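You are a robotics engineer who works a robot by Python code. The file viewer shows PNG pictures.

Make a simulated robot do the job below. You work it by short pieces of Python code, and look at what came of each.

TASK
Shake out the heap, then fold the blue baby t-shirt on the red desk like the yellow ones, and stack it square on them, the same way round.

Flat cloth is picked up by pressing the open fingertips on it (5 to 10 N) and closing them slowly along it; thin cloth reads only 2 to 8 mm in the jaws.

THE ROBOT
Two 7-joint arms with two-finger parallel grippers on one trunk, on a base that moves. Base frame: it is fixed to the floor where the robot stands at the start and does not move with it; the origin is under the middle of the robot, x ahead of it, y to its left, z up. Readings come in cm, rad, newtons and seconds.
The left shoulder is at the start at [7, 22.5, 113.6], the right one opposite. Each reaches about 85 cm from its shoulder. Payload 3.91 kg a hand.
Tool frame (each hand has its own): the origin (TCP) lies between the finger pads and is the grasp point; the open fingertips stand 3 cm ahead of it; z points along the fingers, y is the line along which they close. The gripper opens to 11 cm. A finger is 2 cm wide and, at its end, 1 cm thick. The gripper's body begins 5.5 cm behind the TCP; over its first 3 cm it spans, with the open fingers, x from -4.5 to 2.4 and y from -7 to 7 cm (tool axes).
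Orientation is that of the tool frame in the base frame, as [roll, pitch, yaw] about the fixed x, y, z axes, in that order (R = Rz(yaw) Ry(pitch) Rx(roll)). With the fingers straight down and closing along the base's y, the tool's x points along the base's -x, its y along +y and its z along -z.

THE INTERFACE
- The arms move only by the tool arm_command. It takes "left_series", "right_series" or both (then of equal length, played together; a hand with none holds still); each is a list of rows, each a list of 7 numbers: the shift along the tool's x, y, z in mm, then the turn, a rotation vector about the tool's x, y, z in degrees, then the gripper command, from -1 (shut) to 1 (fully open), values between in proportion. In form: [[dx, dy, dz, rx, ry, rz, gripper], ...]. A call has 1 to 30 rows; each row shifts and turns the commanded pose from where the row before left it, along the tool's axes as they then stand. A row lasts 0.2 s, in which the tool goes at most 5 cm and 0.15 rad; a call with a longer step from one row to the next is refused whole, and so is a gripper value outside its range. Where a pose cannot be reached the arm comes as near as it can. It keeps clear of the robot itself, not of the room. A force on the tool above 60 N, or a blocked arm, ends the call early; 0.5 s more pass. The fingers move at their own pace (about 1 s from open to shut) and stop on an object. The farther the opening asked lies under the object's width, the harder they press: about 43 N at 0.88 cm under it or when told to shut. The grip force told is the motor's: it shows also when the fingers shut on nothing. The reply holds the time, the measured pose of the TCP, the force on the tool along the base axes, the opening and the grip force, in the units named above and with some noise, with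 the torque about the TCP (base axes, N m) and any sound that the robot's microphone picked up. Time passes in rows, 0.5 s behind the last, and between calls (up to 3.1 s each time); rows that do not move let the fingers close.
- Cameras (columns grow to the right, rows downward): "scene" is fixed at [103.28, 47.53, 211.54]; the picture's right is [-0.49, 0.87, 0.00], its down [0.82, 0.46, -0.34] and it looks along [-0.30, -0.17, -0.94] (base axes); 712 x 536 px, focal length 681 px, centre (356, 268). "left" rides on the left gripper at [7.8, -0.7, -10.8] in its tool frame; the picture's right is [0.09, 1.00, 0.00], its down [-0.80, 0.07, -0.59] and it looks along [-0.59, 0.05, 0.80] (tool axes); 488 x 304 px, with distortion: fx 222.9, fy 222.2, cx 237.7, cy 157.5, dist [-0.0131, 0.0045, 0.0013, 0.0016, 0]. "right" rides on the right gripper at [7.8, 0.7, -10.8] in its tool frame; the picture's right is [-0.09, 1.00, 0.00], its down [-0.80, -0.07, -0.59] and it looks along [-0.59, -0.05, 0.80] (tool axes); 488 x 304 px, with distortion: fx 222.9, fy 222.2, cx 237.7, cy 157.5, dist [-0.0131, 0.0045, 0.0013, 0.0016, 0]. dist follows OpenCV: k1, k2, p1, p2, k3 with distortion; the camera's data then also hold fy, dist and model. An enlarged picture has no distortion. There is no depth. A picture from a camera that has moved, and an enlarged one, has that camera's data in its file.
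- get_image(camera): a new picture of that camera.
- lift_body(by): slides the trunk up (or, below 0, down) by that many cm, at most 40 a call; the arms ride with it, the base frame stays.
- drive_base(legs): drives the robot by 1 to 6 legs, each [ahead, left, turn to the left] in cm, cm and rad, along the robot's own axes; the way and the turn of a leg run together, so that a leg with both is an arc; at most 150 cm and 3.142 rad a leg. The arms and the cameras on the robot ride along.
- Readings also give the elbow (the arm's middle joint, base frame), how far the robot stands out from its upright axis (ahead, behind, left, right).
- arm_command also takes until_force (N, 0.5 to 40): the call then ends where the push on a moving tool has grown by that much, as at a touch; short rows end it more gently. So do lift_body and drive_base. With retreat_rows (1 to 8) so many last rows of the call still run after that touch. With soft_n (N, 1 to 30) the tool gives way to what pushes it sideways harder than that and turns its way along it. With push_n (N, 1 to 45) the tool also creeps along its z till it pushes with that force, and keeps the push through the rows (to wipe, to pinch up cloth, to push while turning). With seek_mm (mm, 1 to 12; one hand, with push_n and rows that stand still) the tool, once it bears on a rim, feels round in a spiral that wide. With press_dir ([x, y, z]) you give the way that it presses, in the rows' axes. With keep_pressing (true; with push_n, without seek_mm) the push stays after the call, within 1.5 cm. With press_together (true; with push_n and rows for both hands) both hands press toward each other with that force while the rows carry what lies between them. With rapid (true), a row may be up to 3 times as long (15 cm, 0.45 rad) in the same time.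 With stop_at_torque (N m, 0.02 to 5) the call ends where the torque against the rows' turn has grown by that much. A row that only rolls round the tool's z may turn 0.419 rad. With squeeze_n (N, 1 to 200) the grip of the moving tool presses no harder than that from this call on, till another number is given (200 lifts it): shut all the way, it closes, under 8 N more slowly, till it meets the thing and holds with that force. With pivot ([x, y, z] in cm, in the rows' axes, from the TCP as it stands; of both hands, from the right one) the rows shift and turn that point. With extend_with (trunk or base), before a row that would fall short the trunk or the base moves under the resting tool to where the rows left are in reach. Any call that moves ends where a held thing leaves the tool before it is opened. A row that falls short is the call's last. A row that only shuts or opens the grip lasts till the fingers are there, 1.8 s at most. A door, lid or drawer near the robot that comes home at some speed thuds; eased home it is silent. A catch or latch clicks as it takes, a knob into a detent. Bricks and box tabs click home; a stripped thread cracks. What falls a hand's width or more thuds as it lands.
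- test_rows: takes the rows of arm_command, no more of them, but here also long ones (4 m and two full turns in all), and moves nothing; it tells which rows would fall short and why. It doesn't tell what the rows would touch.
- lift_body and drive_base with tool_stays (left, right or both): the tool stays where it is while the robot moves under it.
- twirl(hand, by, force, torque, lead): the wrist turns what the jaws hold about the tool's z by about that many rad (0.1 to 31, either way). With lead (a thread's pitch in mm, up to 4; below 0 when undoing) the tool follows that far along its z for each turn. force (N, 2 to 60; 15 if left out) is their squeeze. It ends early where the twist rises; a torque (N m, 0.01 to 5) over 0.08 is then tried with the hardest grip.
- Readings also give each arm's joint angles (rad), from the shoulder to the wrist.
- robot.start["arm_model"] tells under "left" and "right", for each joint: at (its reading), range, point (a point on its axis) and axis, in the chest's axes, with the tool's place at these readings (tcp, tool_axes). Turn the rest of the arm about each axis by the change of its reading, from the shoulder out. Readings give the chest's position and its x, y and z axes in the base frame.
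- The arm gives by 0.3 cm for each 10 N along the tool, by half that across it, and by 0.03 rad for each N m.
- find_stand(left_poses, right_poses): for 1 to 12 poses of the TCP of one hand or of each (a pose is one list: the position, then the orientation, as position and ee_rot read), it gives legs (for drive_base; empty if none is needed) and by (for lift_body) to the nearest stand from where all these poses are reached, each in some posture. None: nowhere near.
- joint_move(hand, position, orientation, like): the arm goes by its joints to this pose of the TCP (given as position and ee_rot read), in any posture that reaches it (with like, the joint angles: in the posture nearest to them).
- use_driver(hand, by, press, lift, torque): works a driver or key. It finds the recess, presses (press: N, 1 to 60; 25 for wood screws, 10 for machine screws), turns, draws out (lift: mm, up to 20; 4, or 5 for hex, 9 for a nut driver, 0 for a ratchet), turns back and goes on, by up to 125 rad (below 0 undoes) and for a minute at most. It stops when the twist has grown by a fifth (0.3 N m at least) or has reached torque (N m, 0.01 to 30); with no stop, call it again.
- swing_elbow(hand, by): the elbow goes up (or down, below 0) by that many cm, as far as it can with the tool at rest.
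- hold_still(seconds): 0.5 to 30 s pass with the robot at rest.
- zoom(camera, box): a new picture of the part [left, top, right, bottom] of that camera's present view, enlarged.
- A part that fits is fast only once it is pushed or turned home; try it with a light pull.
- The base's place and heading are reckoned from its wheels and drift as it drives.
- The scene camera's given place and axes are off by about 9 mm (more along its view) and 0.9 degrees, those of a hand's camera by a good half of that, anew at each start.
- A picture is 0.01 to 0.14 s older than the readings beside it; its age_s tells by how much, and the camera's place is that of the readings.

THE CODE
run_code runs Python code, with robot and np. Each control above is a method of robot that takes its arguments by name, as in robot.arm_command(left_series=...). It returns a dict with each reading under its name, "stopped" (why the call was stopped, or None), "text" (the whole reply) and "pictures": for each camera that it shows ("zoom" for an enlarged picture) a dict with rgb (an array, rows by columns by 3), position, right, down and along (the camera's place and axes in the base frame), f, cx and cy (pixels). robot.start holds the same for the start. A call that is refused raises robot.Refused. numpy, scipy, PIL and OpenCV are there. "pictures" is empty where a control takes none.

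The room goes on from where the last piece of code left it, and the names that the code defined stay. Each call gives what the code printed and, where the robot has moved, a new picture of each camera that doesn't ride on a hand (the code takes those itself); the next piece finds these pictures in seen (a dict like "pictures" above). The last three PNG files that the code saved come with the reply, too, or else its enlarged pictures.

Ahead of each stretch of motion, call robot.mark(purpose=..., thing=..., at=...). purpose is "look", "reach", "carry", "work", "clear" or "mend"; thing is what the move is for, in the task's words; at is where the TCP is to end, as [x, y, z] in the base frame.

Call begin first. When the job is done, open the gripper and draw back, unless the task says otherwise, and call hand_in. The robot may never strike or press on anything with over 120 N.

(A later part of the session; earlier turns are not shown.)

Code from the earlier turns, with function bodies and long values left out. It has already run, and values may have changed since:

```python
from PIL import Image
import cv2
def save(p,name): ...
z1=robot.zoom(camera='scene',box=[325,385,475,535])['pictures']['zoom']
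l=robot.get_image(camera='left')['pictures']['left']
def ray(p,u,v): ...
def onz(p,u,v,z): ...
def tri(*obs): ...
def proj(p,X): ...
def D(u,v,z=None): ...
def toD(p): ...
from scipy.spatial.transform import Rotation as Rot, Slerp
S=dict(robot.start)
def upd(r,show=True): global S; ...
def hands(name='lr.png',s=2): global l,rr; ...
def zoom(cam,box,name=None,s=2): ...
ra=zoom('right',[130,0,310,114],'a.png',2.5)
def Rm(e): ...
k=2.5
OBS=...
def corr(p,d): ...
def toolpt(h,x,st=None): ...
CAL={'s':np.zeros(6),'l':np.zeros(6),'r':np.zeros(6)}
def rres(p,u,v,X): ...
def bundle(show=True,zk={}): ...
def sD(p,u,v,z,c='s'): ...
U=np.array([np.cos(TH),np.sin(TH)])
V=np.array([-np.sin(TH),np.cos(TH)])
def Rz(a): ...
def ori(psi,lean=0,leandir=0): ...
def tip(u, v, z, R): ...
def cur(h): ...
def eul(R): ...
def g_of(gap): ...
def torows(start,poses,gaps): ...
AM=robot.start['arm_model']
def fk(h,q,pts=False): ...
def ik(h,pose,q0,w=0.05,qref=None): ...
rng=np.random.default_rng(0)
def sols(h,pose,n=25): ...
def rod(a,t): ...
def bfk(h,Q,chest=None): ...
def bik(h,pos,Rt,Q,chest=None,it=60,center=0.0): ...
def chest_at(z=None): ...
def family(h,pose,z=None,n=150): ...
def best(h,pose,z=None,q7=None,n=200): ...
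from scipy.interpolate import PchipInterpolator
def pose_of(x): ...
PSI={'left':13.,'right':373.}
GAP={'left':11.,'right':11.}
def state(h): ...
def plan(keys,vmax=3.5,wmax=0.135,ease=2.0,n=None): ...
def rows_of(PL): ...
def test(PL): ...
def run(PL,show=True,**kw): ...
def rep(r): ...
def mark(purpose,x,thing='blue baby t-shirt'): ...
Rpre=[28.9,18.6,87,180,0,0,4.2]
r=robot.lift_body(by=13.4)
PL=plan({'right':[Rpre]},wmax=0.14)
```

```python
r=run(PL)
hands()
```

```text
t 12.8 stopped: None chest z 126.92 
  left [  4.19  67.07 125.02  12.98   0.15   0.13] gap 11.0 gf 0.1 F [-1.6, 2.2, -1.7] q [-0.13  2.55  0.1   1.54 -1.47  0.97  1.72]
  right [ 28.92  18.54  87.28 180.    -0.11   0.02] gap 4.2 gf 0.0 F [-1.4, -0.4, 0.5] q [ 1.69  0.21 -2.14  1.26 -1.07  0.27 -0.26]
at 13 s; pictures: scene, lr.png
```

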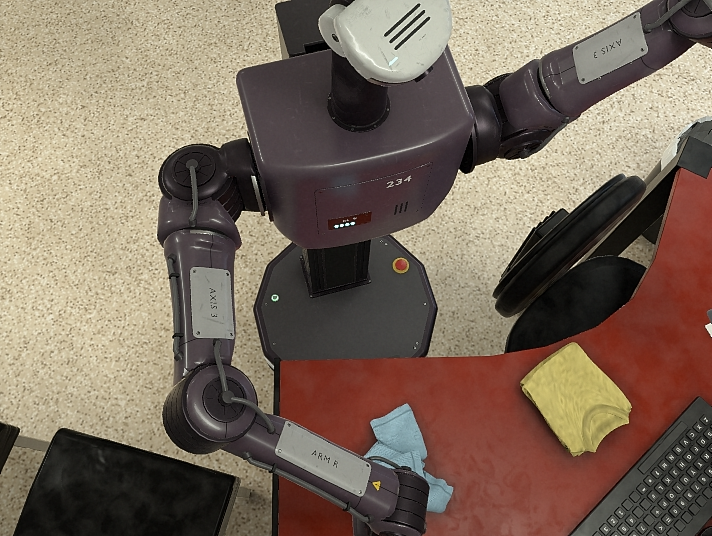

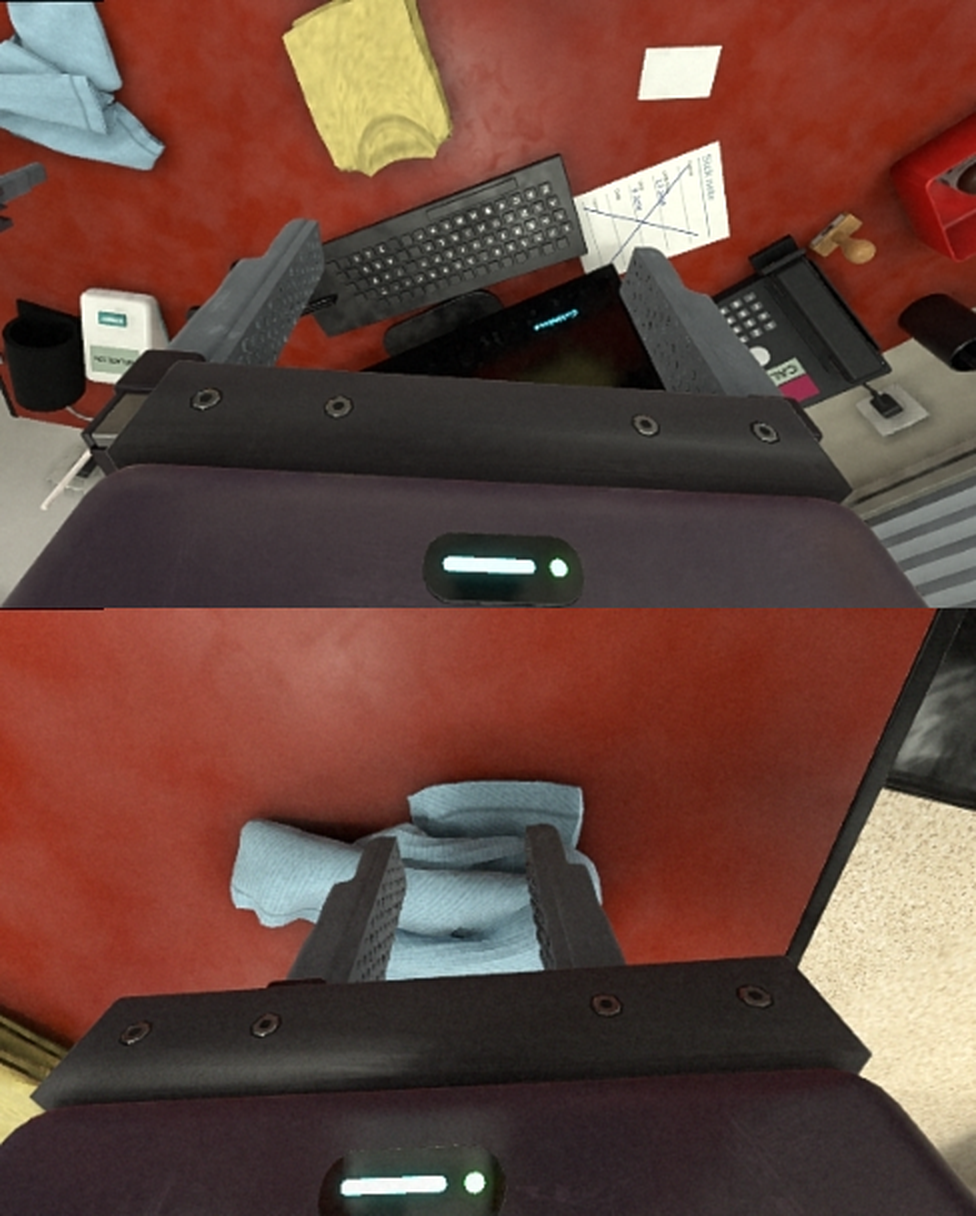

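```python
l2,r2=l,rr
rc=zoom('right',[170,70,320,165],'a.png',2.5)
lc=zoom('left',[0,0,150,95],'b.png',2.5)
```

```text
at 13 s; pictures: a.png, b.png
```

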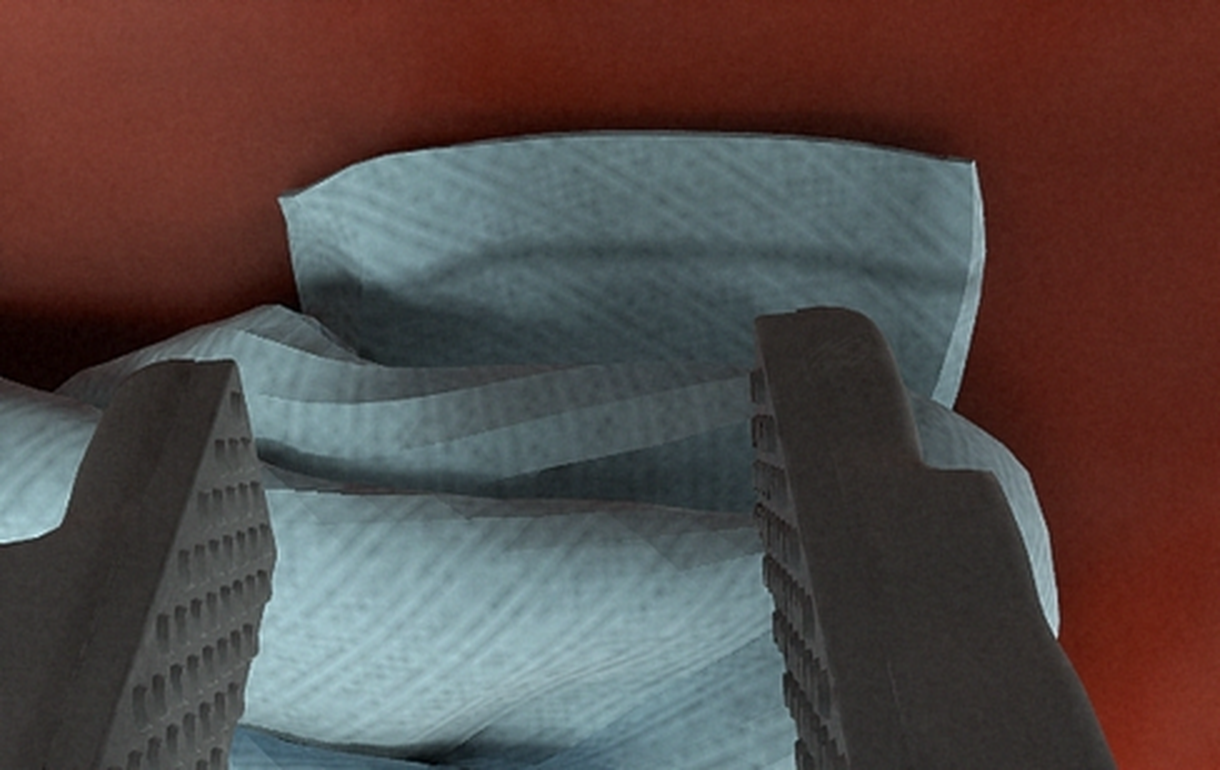

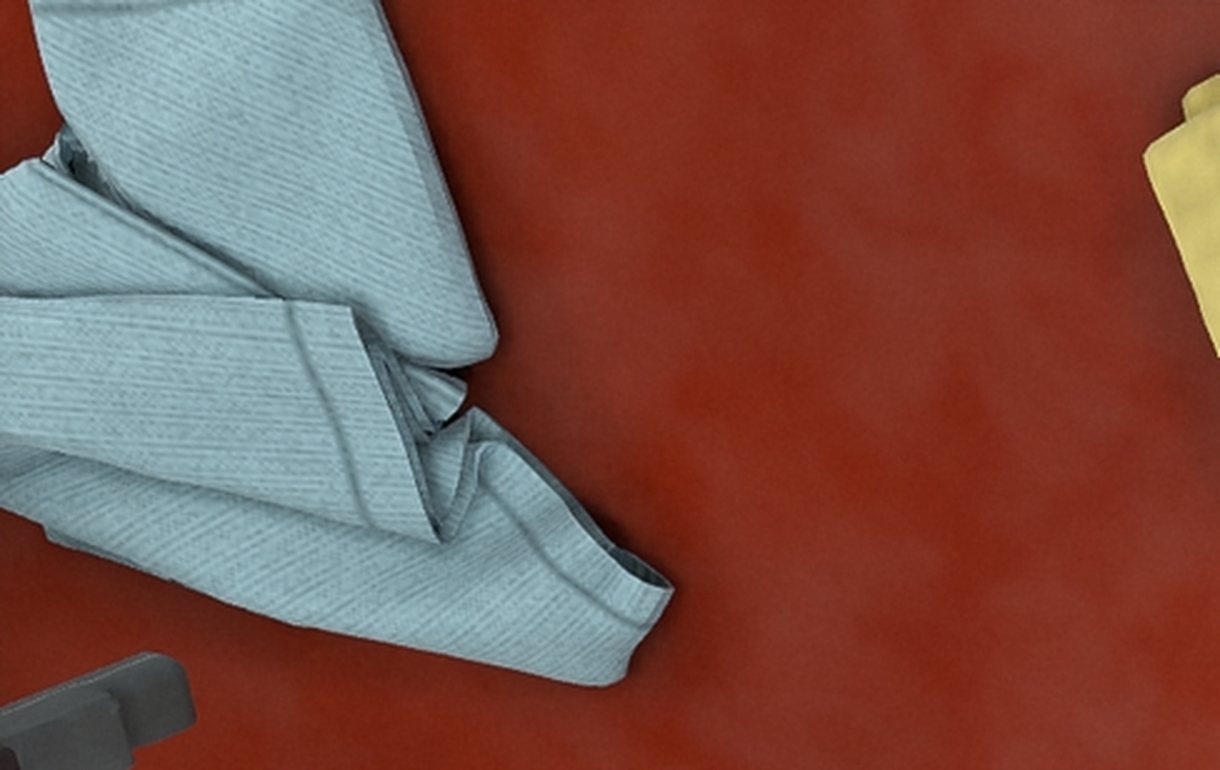

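```python
OBS['sl2'].append(('r',rc,974/k,162/k)); OBS['sl2g']=[('s',z1,350.5,474),('r',rc,279/k,199/k)]
OBS['B']=[('s',z1,547,366),('r',ra,922/k,638/k),('l',lc,675/k,589/k)]
OBS['p2'].append(('l',lc,352/k,306/k)); OBS['p2b'].append(('l',lc,442/k,542/k))
PT=bundle()
def tipsq(x,gap=None):
    p,R=pose_of(x); g=x[6] if gap is None else gap
    return [[p+R@np.array([a,s*(g/2+b),3]) for a,b in ((1,0),(1,1),(-1,1),(-1,0))] for s in (-1,1)]
def draw(p,c,xs,name,s=2,extra=[]):
    h,w=p['rgb'].shape[:2]; im=np.array(Image.fromarray(p['rgb']).resize((int(w*s),int(h*s)),Image.LANCZOS)); q=corr(p,CAL[c])
    for x in xs:
        for sq in tipsq(x): cv2.polylines(im,[((proj(q,sq)+.5)*s).astype(np.int32)],True,(255,255,0),2)
    for e in extra: cv2.polylines(im,[((proj(q,[D(*a) for a in e])+.5)*s).astype(np.int32)],False,(0,255,0),1)
    Image.fromarray(im).save(name)
Rg=[28.9,18.6,79.8,180,0,0,4.2]; Lg=[11.8,22.3,79.8,198,-14,-4,4.2]
draw(z1,'s',[Rg,Lg],'a.png',1.5); draw(rc,'r',[Rg],'b.png',2)
```

```text
{'s': array([ 2.29,  0.52, -0.13, -0.8 ,  0.54, -0.  ]), 'l': array([-0.09,  0.11, -0.23, -0.15,  0.2 , -0.16]), 'r': array([ 0.41,  0.45,  0.39,  0.44, -0.13,  0.01])} 10.72183619685935
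n1 [19.29 58.01 82.97] [0.05, 0.05, 0.02]
n2 [14.44 65.04 83.23] [0.02, 0.01, 0.01]
hemc [19.9  54.11 82.58] [0.06, 0.04, 0.02]
B [24.34 31.85 80.72] [0.1, 0.08, 0.06]
p2 [17.57 25.69 83.69] [0.13, 0.06, 0.04]
p2b [24.05 26.57 82.92] [0.05, 0.06, 0.03]
sl1 [12.01 17.21 80.86] [0.02, 0.02]
sl2 [28.73 13.41 80.75] [0.06, 0.09, 0.04]
kb [ 9.83 80.45 80.43] [0.04, 0.04]
st1 [13.08 17.66 81.99] [0.03, 0.03]
keyM [22.1  70.67 81.94] [0.19, 0.04, 0.1]
sl2g [28.97 21.44 80.67] [0.02, 0.02]
[0.05, 0.03, 0.03, 0.02, 0.02, 0.01, 0.03, 0.03, 0.37]
at 13 s; pictures: a.png, b.png
```

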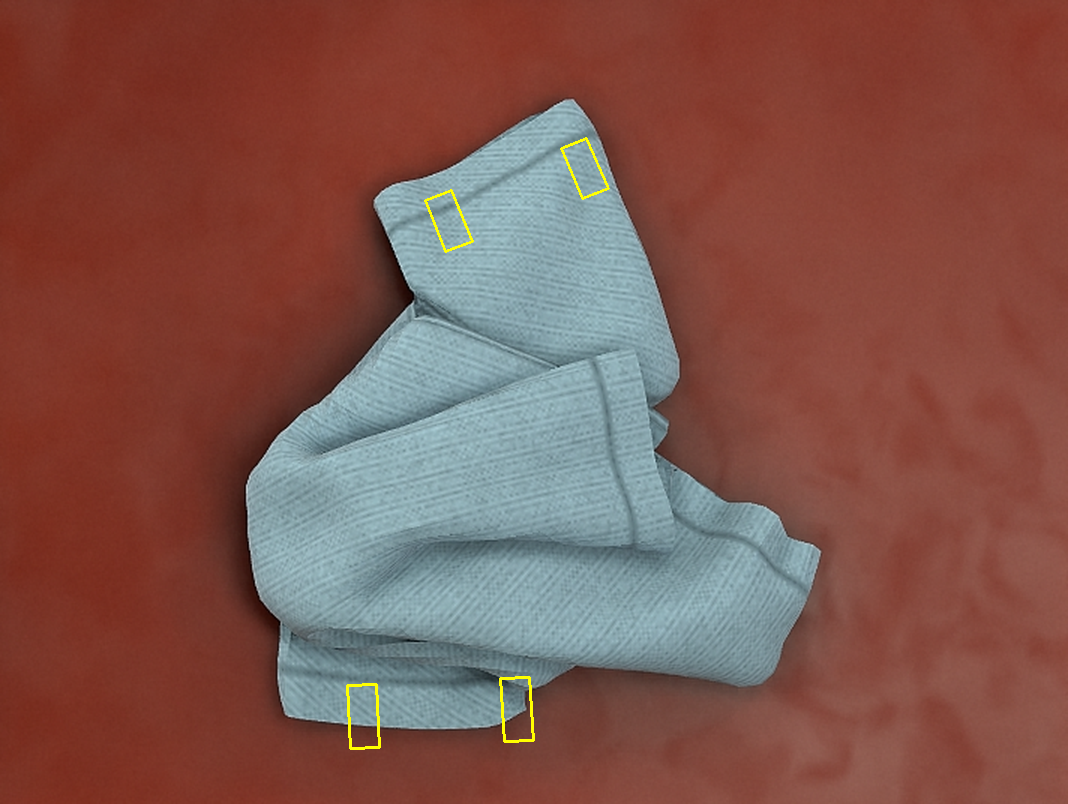

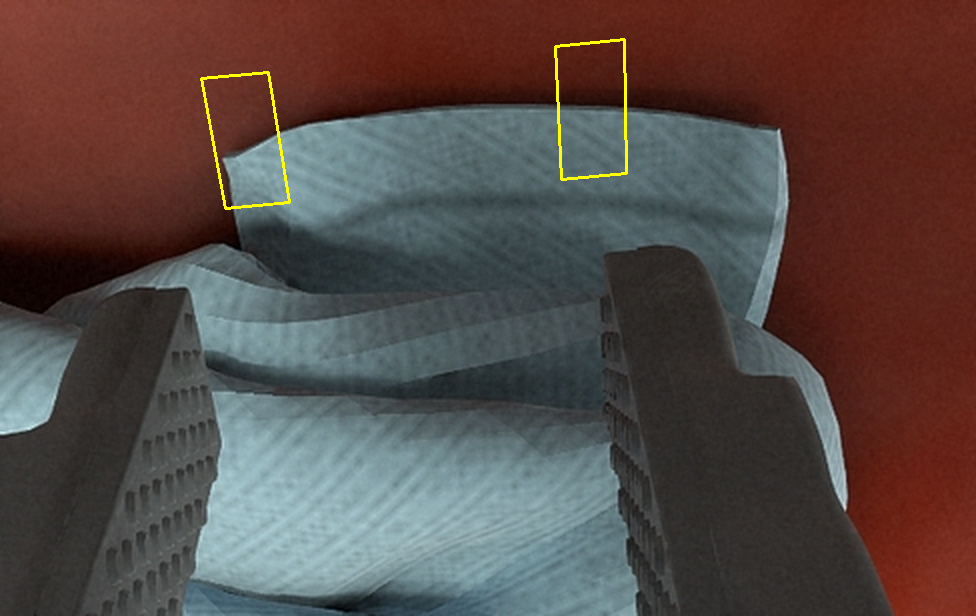

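```python
Lpre=[9.5,22.5,89,198,-14,-4,11]
P_=pose_of(Lpre); q,Pp,m=best('left',P_,None,0); print(q,m,[toD(Pp[i]).round(0) for i in (3,4,5)])
mark('reach',Lpre)
try:
    r=robot.joint_move(hand='left',position=[float(x) for x in P_[0]],orientation=eul(P_[1]),like=[float(x) for x in q]); upd(r,False); PSI['left']=198; rep(r)
    hands()
except robot.Refused as e: print(e)
```

```text
[ 1.87  0.03 -2.16  2.01 -1.02 -0.19  0.43] 0.4068885207199049 [array([  3.,  43., 135.]), array([  4.,  20., 118.]), array([  4.,  21., 110.])]
t 19.0 stopped: None chest z 126.96 
  left [  9.47  22.54  88.98 198.14 -13.85  -3.91] gap 11.0 gf 0.0 F [-0.7, 1.1, -1.1] q [ 1.85  0.04 -2.13  2.01 -1.06 -0.21  0.43]
  right [ 28.89  18.43  87.26 180.    -0.11  -0.09] gap 4.2 gf 0.0 F [-0.2, 0.0, 0.5] q [ 1.69  0.21 -2.14  1.26 -1.07  0.26 -0.26]
at 19 s; pictures: scene, lr.png
```

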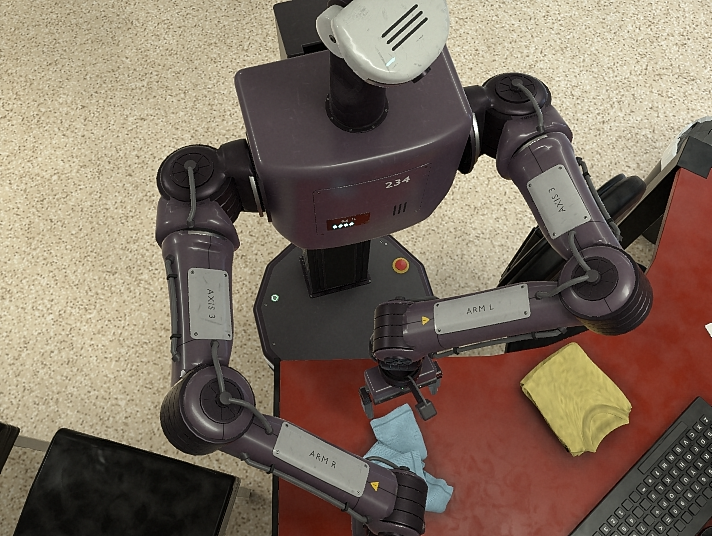

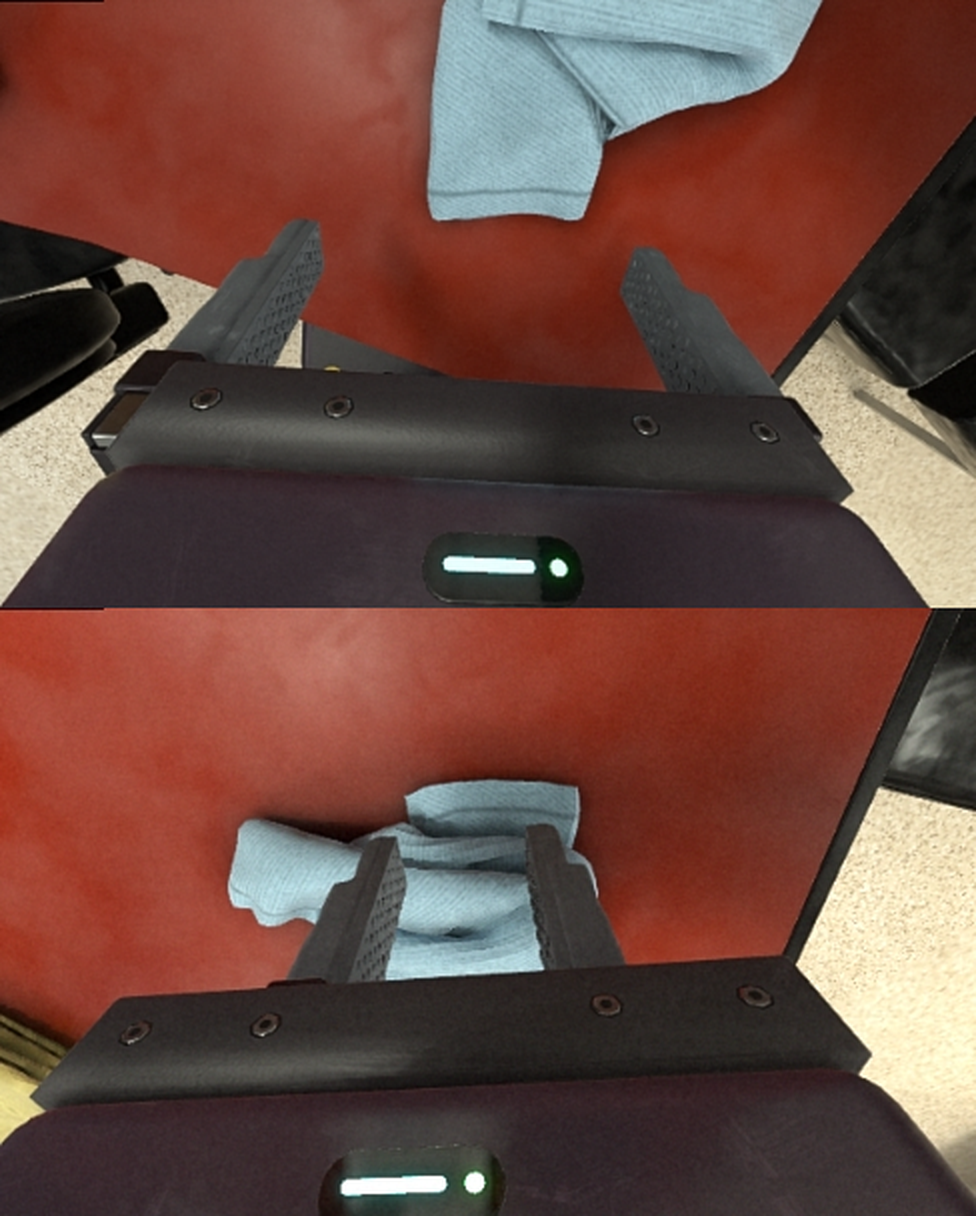

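```python
Rg=[28.1,18.1,80.9,180,0,0,3.9]; Lg=[11.9,22.6,81.3,198,-11.5,-3.7,3.9]
mark('reach',Lg)
PL=plan({'left':[[11.2,22.6,83.5,198,-12,-3.8,3.9],Lg],'right':[[28.8,18.1,82.6,180,0,0,3.9],Rg]},vmax=1.2)
r=run(PL)
hands()
```

```text
t 22.0 stopped: None chest z 126.96 
  left [ 11.96  22.59  81.32 197.82 -11.73  -3.75] gap 3.95 gf 0.0 F [-1.5, 1.1, -3.1] q [ 1.67 -0.01 -2.25  1.77 -0.94 -0.24  0.25]
  right [ 28.07  18.21  80.85 180.    -0.    -0.09] gap 3.89 gf 0.0 F [-1.1, -0.5, 1.7] q [ 1.55  0.17 -2.18  1.18 -0.99  0.2  -0.27]
at 22 s; pictures: scene, lr.png
```

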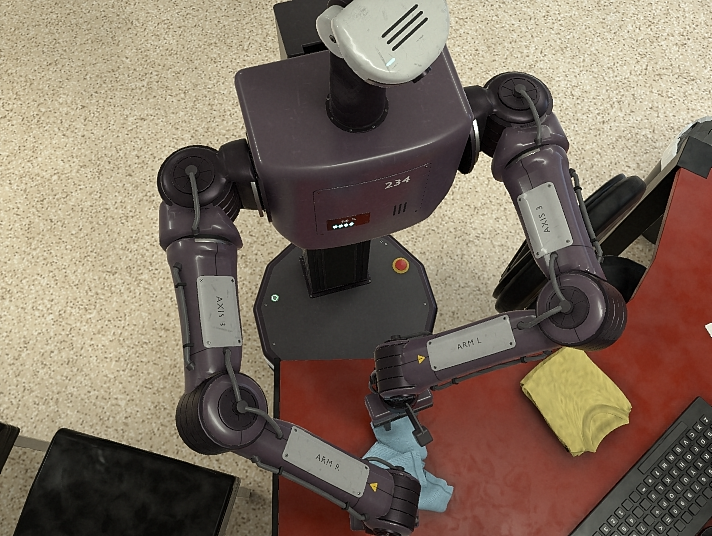

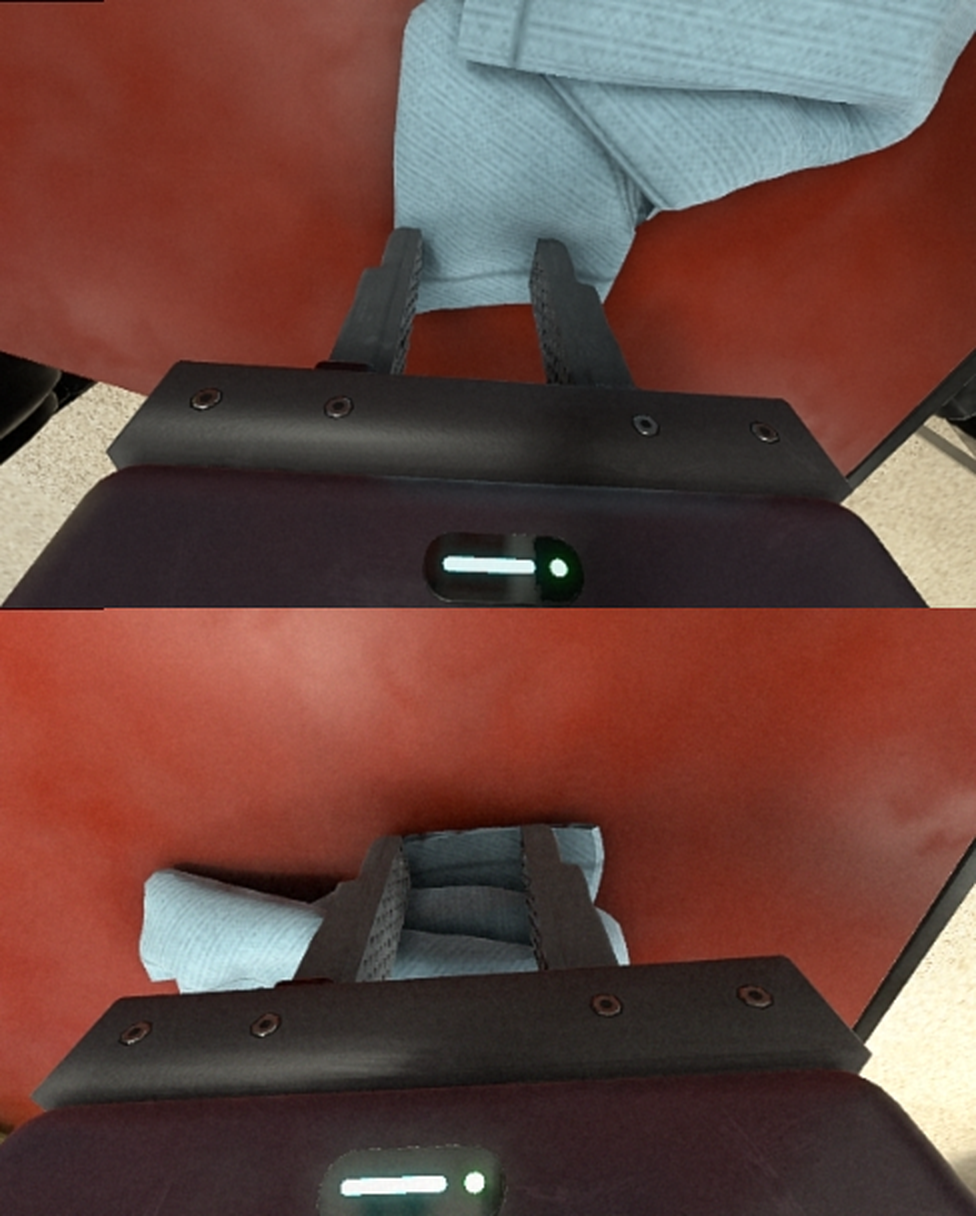

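```python
def pinch(hs,push=7,wait=8,step=0.45,**kw):
    g0=max(GAP[h] for h in hs); n=int(np.ceil((g0-1.3)/step))
    A={}
    for h in hs:
        gs=[GAP[h]]*wait+list(np.linspace(GAP[h],1.3,n+1)[1:])+[0]*3
        A[h+'_series']=[[0,0,0,0,0,0,g_of(g)] for g in gs]; GAP[h]=0.
    r=robot.arm_command(push_n=push,**A,**kw); upd(r,False); rep(r); return r
mark('reach',[20,20,80,180,0,0,0])
robot.mark(purpose='reach',thing='blue baby t-shirt',at=[float(x) for x in cur('left')[0]-[0,0,1]])
r=pinch(['left','right']); print(r['text'])
hands()
```

```text
t 45.9 stopped: None chest z 126.97 
  left [ 12.25  22.47  80.48 197.8  -11.68  -3.54] gap 0.53 gf 11.2 F [-0.7, -0.1, 6.4] q [ 1.65 -0.01 -2.26  1.74 -0.92 -0.24  0.23]
  right [ 28.09  18.24  80.24 180.11   0.11  -0.02] gap 0.32 gf 43.2 F [-1.4, -0.8, 6.8] q [ 1.54  0.16 -2.18  1.15 -0.98  0.21 -0.29]
time: 45.9
left_position: [84.96, 50.08, 83.41]
left_ee_rot: [3.138, -0.213, 0.866]
left_wrist_force: [-0.7, -0.1, 6.4]
left_mean force: [-1.13, -0.58, 6.43]
left_wrist_torque: [-0.26, -0.46, 0.0]
left_finger_gap: 0.53
left_grip_force: 11.2
left_joint angles: [1.646, -0.012, -2.264, 1.737, -0.918, -0.244, 0.23]
left_elbow: [68.2, 63.4, 127.9]
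right_position: [101.07, 55.31, 83.24]
right_ee_rot: [3.142, 0.002, 0.557]
right_wrist_force: [-1.4, -0.8, 6.8]
right_mean force: [-1.07, -1.87, 6.64]
right_wrist_torque: [0.04, 0.02, -0.12]
right_finger_gap: 0.32
right_grip_force: 43.2
right_joint angles: [1.536, 0.161, -2.182, 1.147, -0.984, 0.206, -0.286]
right_elbow: [100.6, 30.4, 124.8]
left joints allow a turn about the tool's z of: [3.491, -3.142]
right joints allow a turn about the tool's z of: [3.84, -2.967]
trunk travel left (down, up): [-76.5, 17.5]
robot x, y, heading: [56.15, 22.68, 0.783]
stands out: [65.0, 26.0, 29.0, 34.0]
chest position: [56.75, 22.99, 126.97]
chest axes: [[0.7103, 0.7039, -0.0032], [-0.7039, 0.7103, 0.0005], [0.0026, 0.0019, 1.0]]
at 46 s; pictures: scene, lr.png
```

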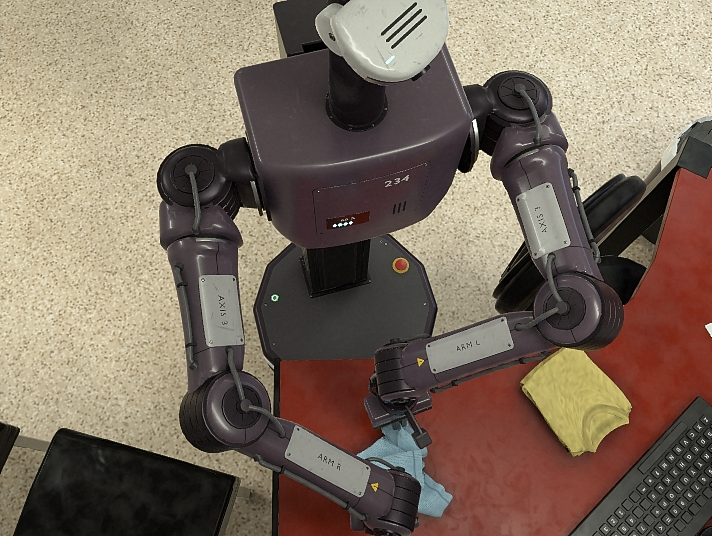

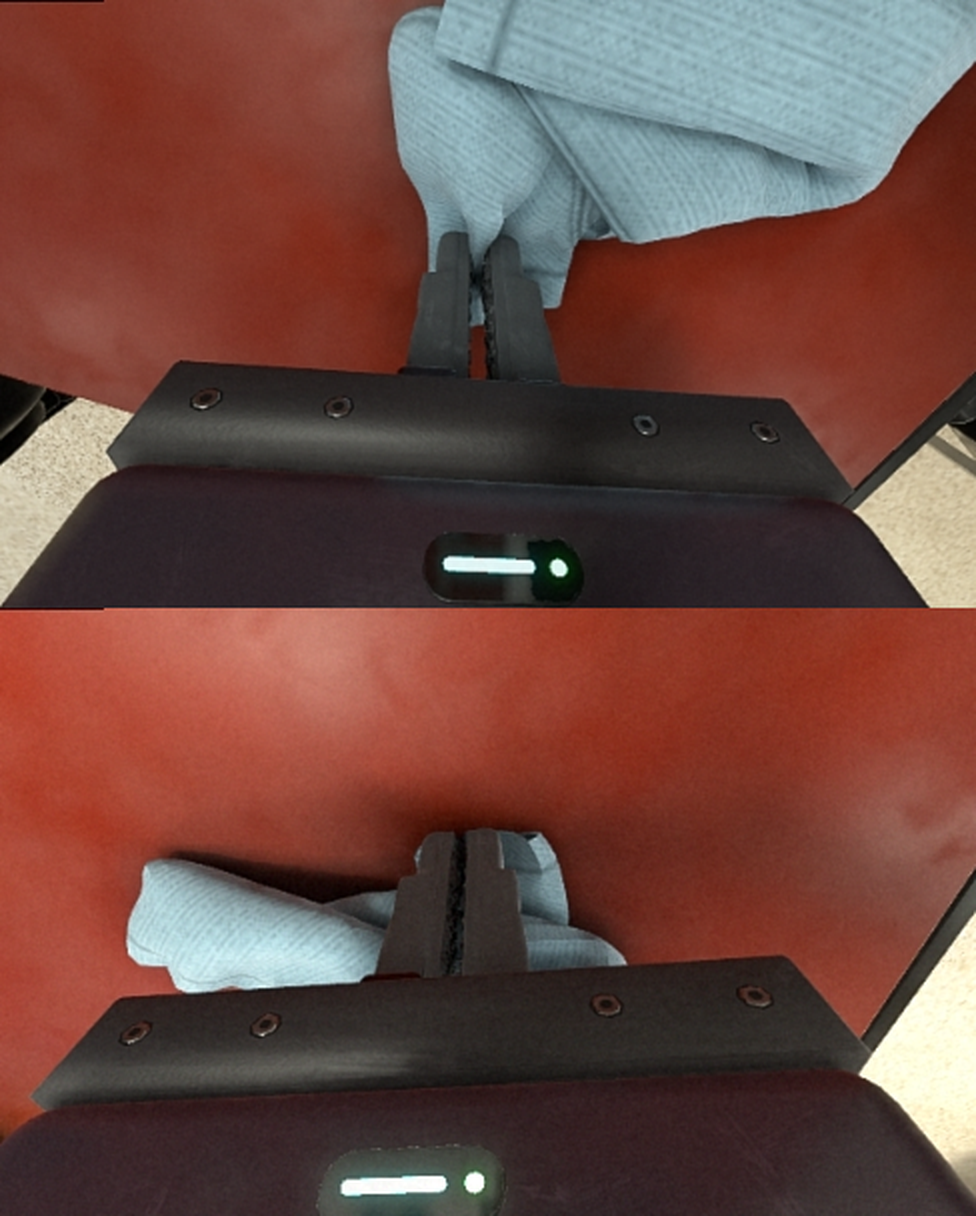

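```python
Lh=[5.5,29,113,185,-12,0,0]; Rh=[31.5,28,113,180,8,0,0]
PL=plan({'left':[[11.5,22.7,86,196,-12,-3,0],[8,25,99,190,-12,-1,0],Lh],'right':[[28.3,18.6,86,180,1,0,0],[30,23,99,180,5,0,0],Rh]},vmax=2.5,ease=3); test(PL)
mark('work',Lh)
r=run(PL)
hands(); zs=zoom('scene',[300,340,560,535],'a.png',1.5)
```

```text
17 rows: right hand would fall short: row 15, 16, 17 (row 15: joint 3 at its end (1 is at the shoulder); short by 1.4 cm and 0.0 rad; the last pose is in reach with the trunk moved by 10.0 cm; with extend_with the robot looks for a place from which the rows are in reach)
t 52.9 stopped: None chest z 127.01 
  left [  5.7   28.38 110.89 185.83 -11.93  -0.5 ] gap 0.46 gf 9.8 F [-0.7, 0.0, -3.9] q [ 2.34  0.54 -1.77  2.35 -1.25  0.4   0.14]
  right [ 31.02  26.79 109.64 179.99   7.28  -0.21] gap 0.32 gf 42.9 F [0.0, 0.1, 0.2] q [ 2.08 -0.26 -2.51  0.78 -1.18  1.2  -0.35]
at 54 s; pictures: scene, lr.png, a.png
```

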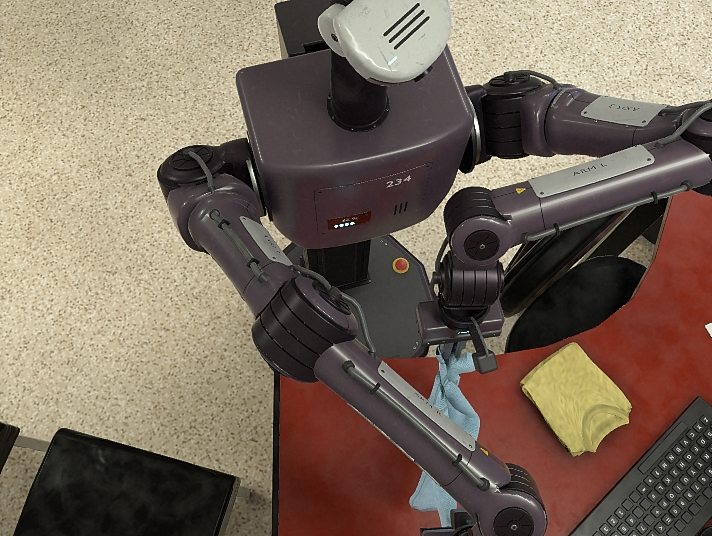

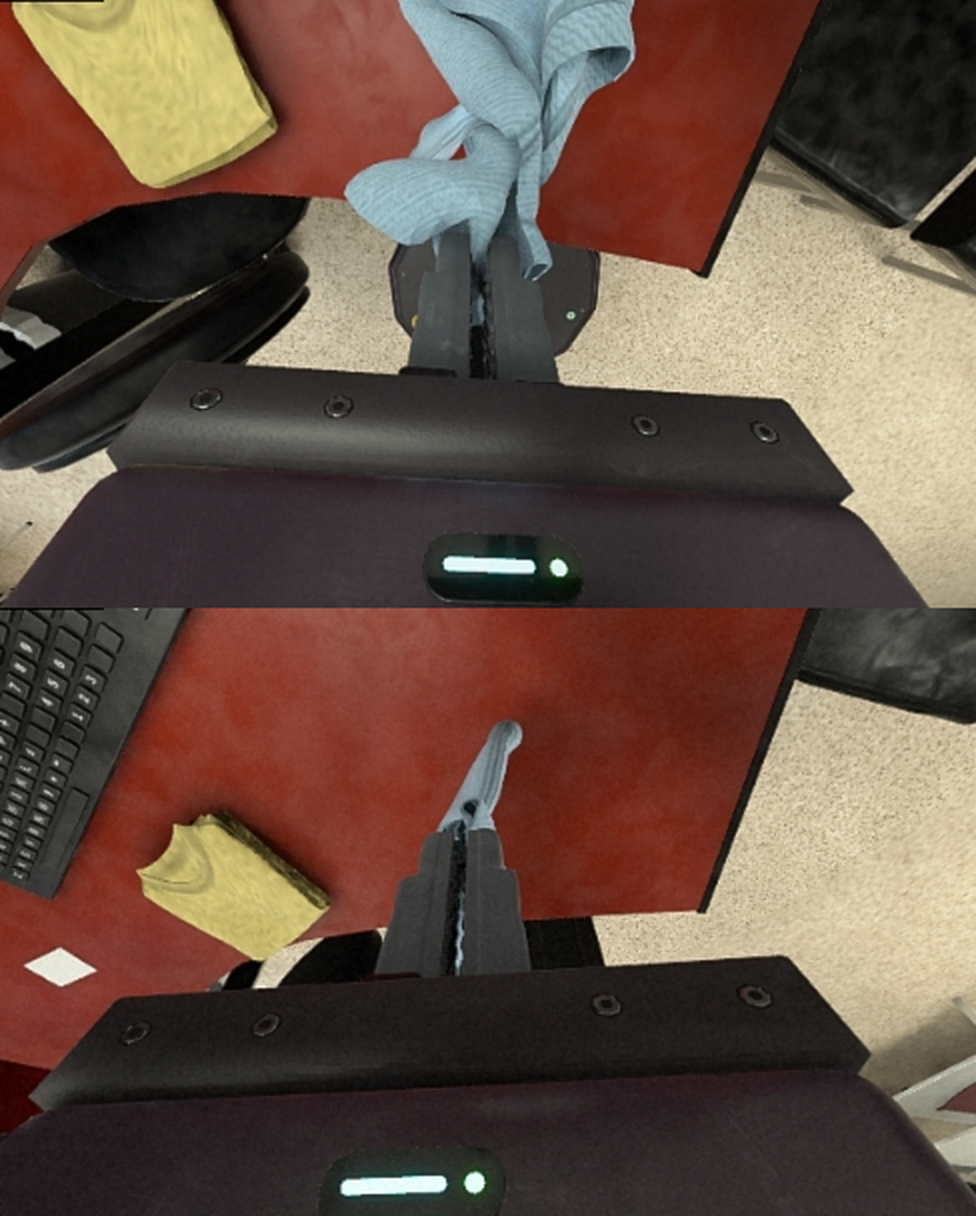

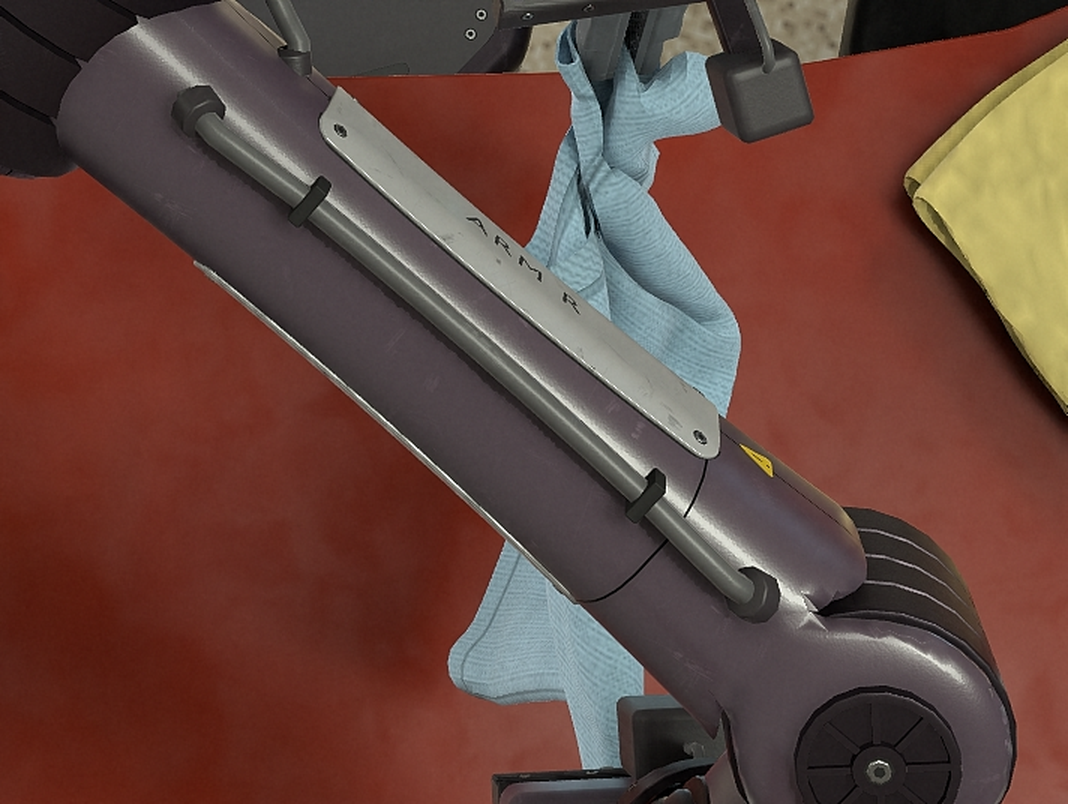

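```python
print(r['text'])
a=zoom('left',[140,0,360,150],'a.png',2.5); b=zoom('right',[170,40,320,135],'b.png',2)
```

```text
time: 52.9
left_position: [76.18, 51.78, 113.83]
left_ee_rot: [3.129, -0.208, 0.658]
left_wrist_force: [-0.7, 0.0, -3.9]
left_wrist_torque: [-0.02, -0.13, 0.09]
left_finger_gap: 0.46
left_grip_force: 9.8
left_joint angles: [2.344, 0.536, -1.775, 2.349, -1.251, 0.396, 0.145]
left_elbow: [49.8, 67.0, 145.5]
right_position: [99.38, 64.31, 112.62]
right_ee_rot: [-3.138, 0.127, 0.555]
right_wrist_force: [0.0, 0.1, 0.2]
right_wrist_torque: [0.02, 0.14, 0.02]
right_finger_gap: 0.32
right_grip_force: 42.9
right_joint angles: [2.08, -0.255, -2.51, 0.784, -1.175, 1.203, -0.353]
right_elbow: [89.5, 36.1, 139.6]
right hand out of reach, approached as far as the arm can: row 15 (row 15: joint 3 at its end (1 is at the shoulder); short by 1.4 cm and 0.0 rad)
left joints allow a turn about the tool's z of: [3.142, -2.793]
right joints allow a turn about the tool's z of: [3.491, -2.793]
trunk travel left (down, up): [-76.5, 17.5]
robot x, y, heading: [56.15, 22.68, 0.783]
stands out: [71.0, 26.0, 43.0, 29.0]
chest position: [56.75, 23.19, 127.01]
chest axes: [[0.7103, 0.7039, -0.0044], [-0.7039, 0.7103, -0.0006], [0.0027, 0.0036, 1.0]]
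at 54 s; pictures: a.png, b.png
```

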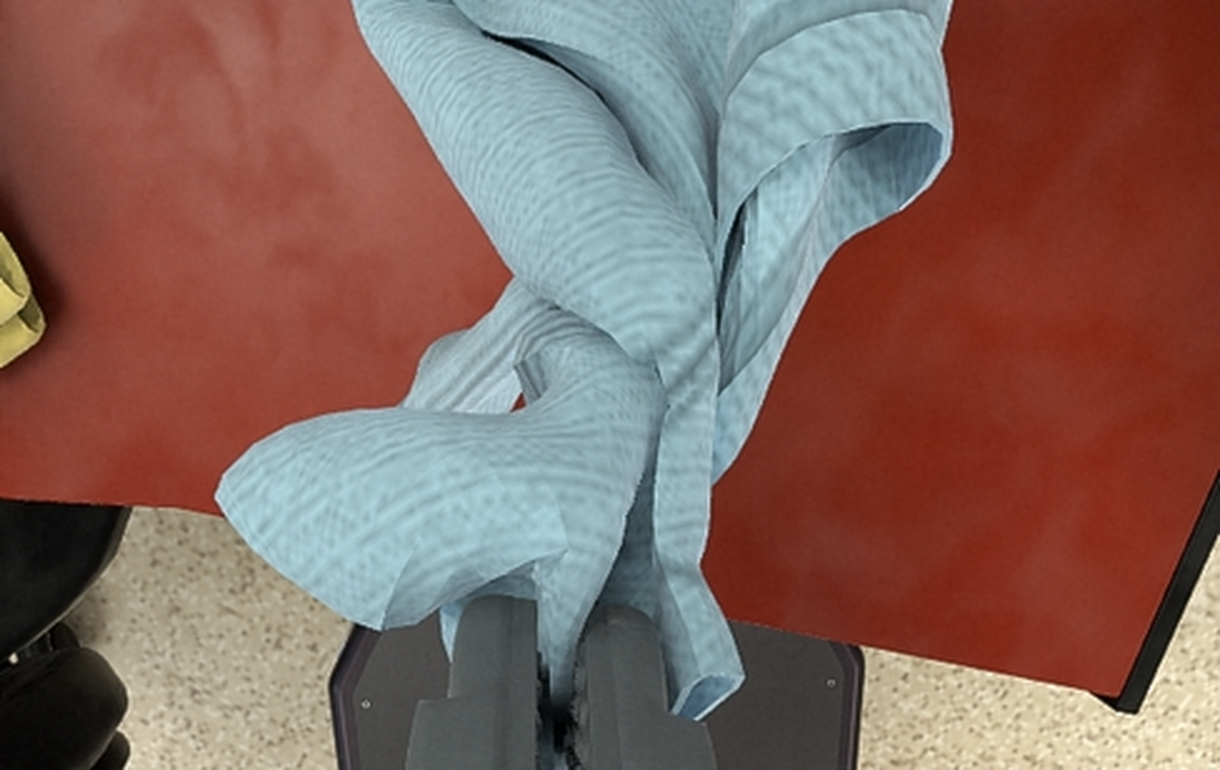

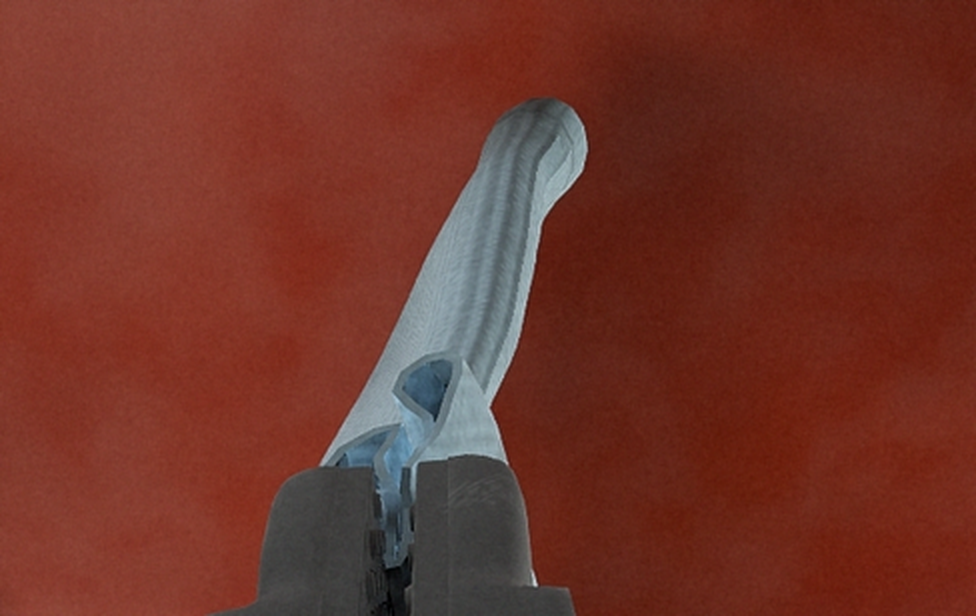

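```python
def triD(*o):
    X,e=tri(*[(corr(p,CAL[c]),u,v) for c,p,u,v in o]); return toD(X),e
print('hem corner',triD(('s',zs,455/1.5,680/1.5),('r',b,550/2,100/2)))
print('sleeve cuff corner',triD(('s',zs,568/1.5,40/1.5),('l',a,715/2.5,700/2.5)))
for z in (100,103,106,85): print('collar',z,sD(a,945/2.5,150/2.5,z,'l'))
for L_,R_ in (([3,15,114,180,-12,0,0],[33,15,114,180,8,0,0]),([3,20,115,180,-5,0,0],[33,18,115,180,0,0,0]),([3,15,119,180,-5,0,0],[33,15,119,180,0,0,0]),([3,10,112,180,-5,0,0],[33,10,112,180,0,0,0])):
    test(plan({'left':[L_],'right':[R_]},vmax=2.5))
```

```text
hem corner (array([26.87, 23.73, 84.04]), [0.2, 0.2])
sleeve cuff corner (array([  5.79,  26.58, 112.96]), [0.38, 0.38])
collar 100 [ 14.46  21.58 100.  ]
collar 103 [ 13.98  22.52 103.  ]
collar 106 [ 13.51  23.47 106.  ]
collar 85 [16.83 16.85 85.  ]
8 rows: every row is in reach
7 rows: every row is in reach
9 rows: every row is in reach
10 rows: every row is in reach
at 54 s; pictures: scene
```

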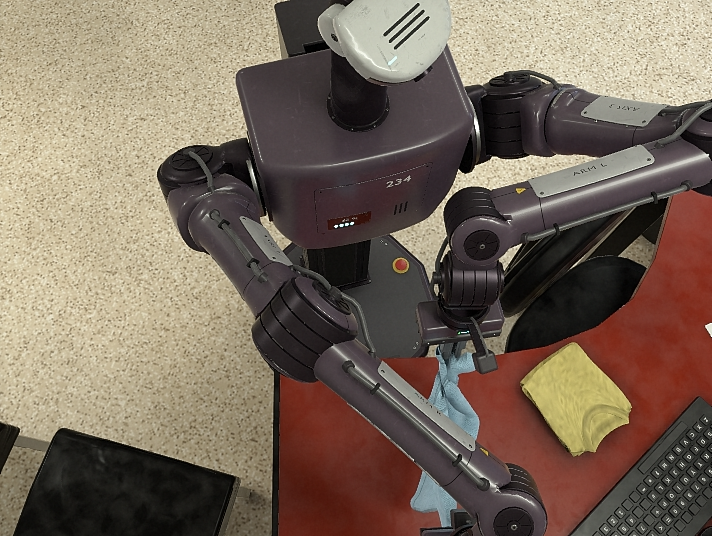

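```python
def ok(PL):
    a=rows_of(PL); n=len(next(iter(a.values())))
    if n>30:
        idx=np.unique(np.linspace(0,n-1,30).round().astype(int)); a=rows_of({h:X[idx] for h,X in PL.items()})
    t=robot.test_rows(**a)['text']; print(n,'rows:',t); return t.startswith('every row')
Lh=[4.5,13,114,180,-6,0,0]; Rh=[32,13,114,180,3,0,0]
PL=plan({'left':[Lh],'right':[Rh]},vmax=2.5)
# shake: flicks up and sideways
sh=[(4,4),(0,0),(-4,-3),(0,0),(4,4),(0,0),(-4,-3),(0,0),(4,4),(0,0),(-4,-3),(0,0),(0,0)]
sh=[(4,5),(4,5),(-4,-3),(-4,-3),(4,5),(4,5),(-4,-3),(-4,-3),(4,5),(4,5),(-4,-3),(-4,-3),(0,0),(0,0)]
for h,B in (('left',Lh),('right',Rh)):
    PL[h]=np.vstack([PL[h]]+[np.array(B,float)+[0,dv,dz,0,0,0,0] for dv,dz in sh])
if ok(PL):
    mark('work',Lh); r=run(PL,rapid=True)
    hands(); zs=zoom('scene',[230,340,490,535],'a.png',1.5)
```

```text
23 rows: every row is in reach
t 60.4 stopped: None chest z 127.01 
  left [  4.35  13.38 114.06 179.82  -5.9    0.11] gap 0.46 gf 10.2 F [0.2, 1.3, -1.8] q [ 2.42  0.06 -1.66  2.   -1.15  0.64  0.26]
  right [ 31.97  13.33 114.05 179.83   3.32   0.2 ] gap 0.32 gf 42.9 F [-2.2, -1.7, 0.1] q [ 2.29  0.17 -2.38  1.22 -1.27  0.93 -0.46]
at 61 s; pictures: scene, lr.png, a.png
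```

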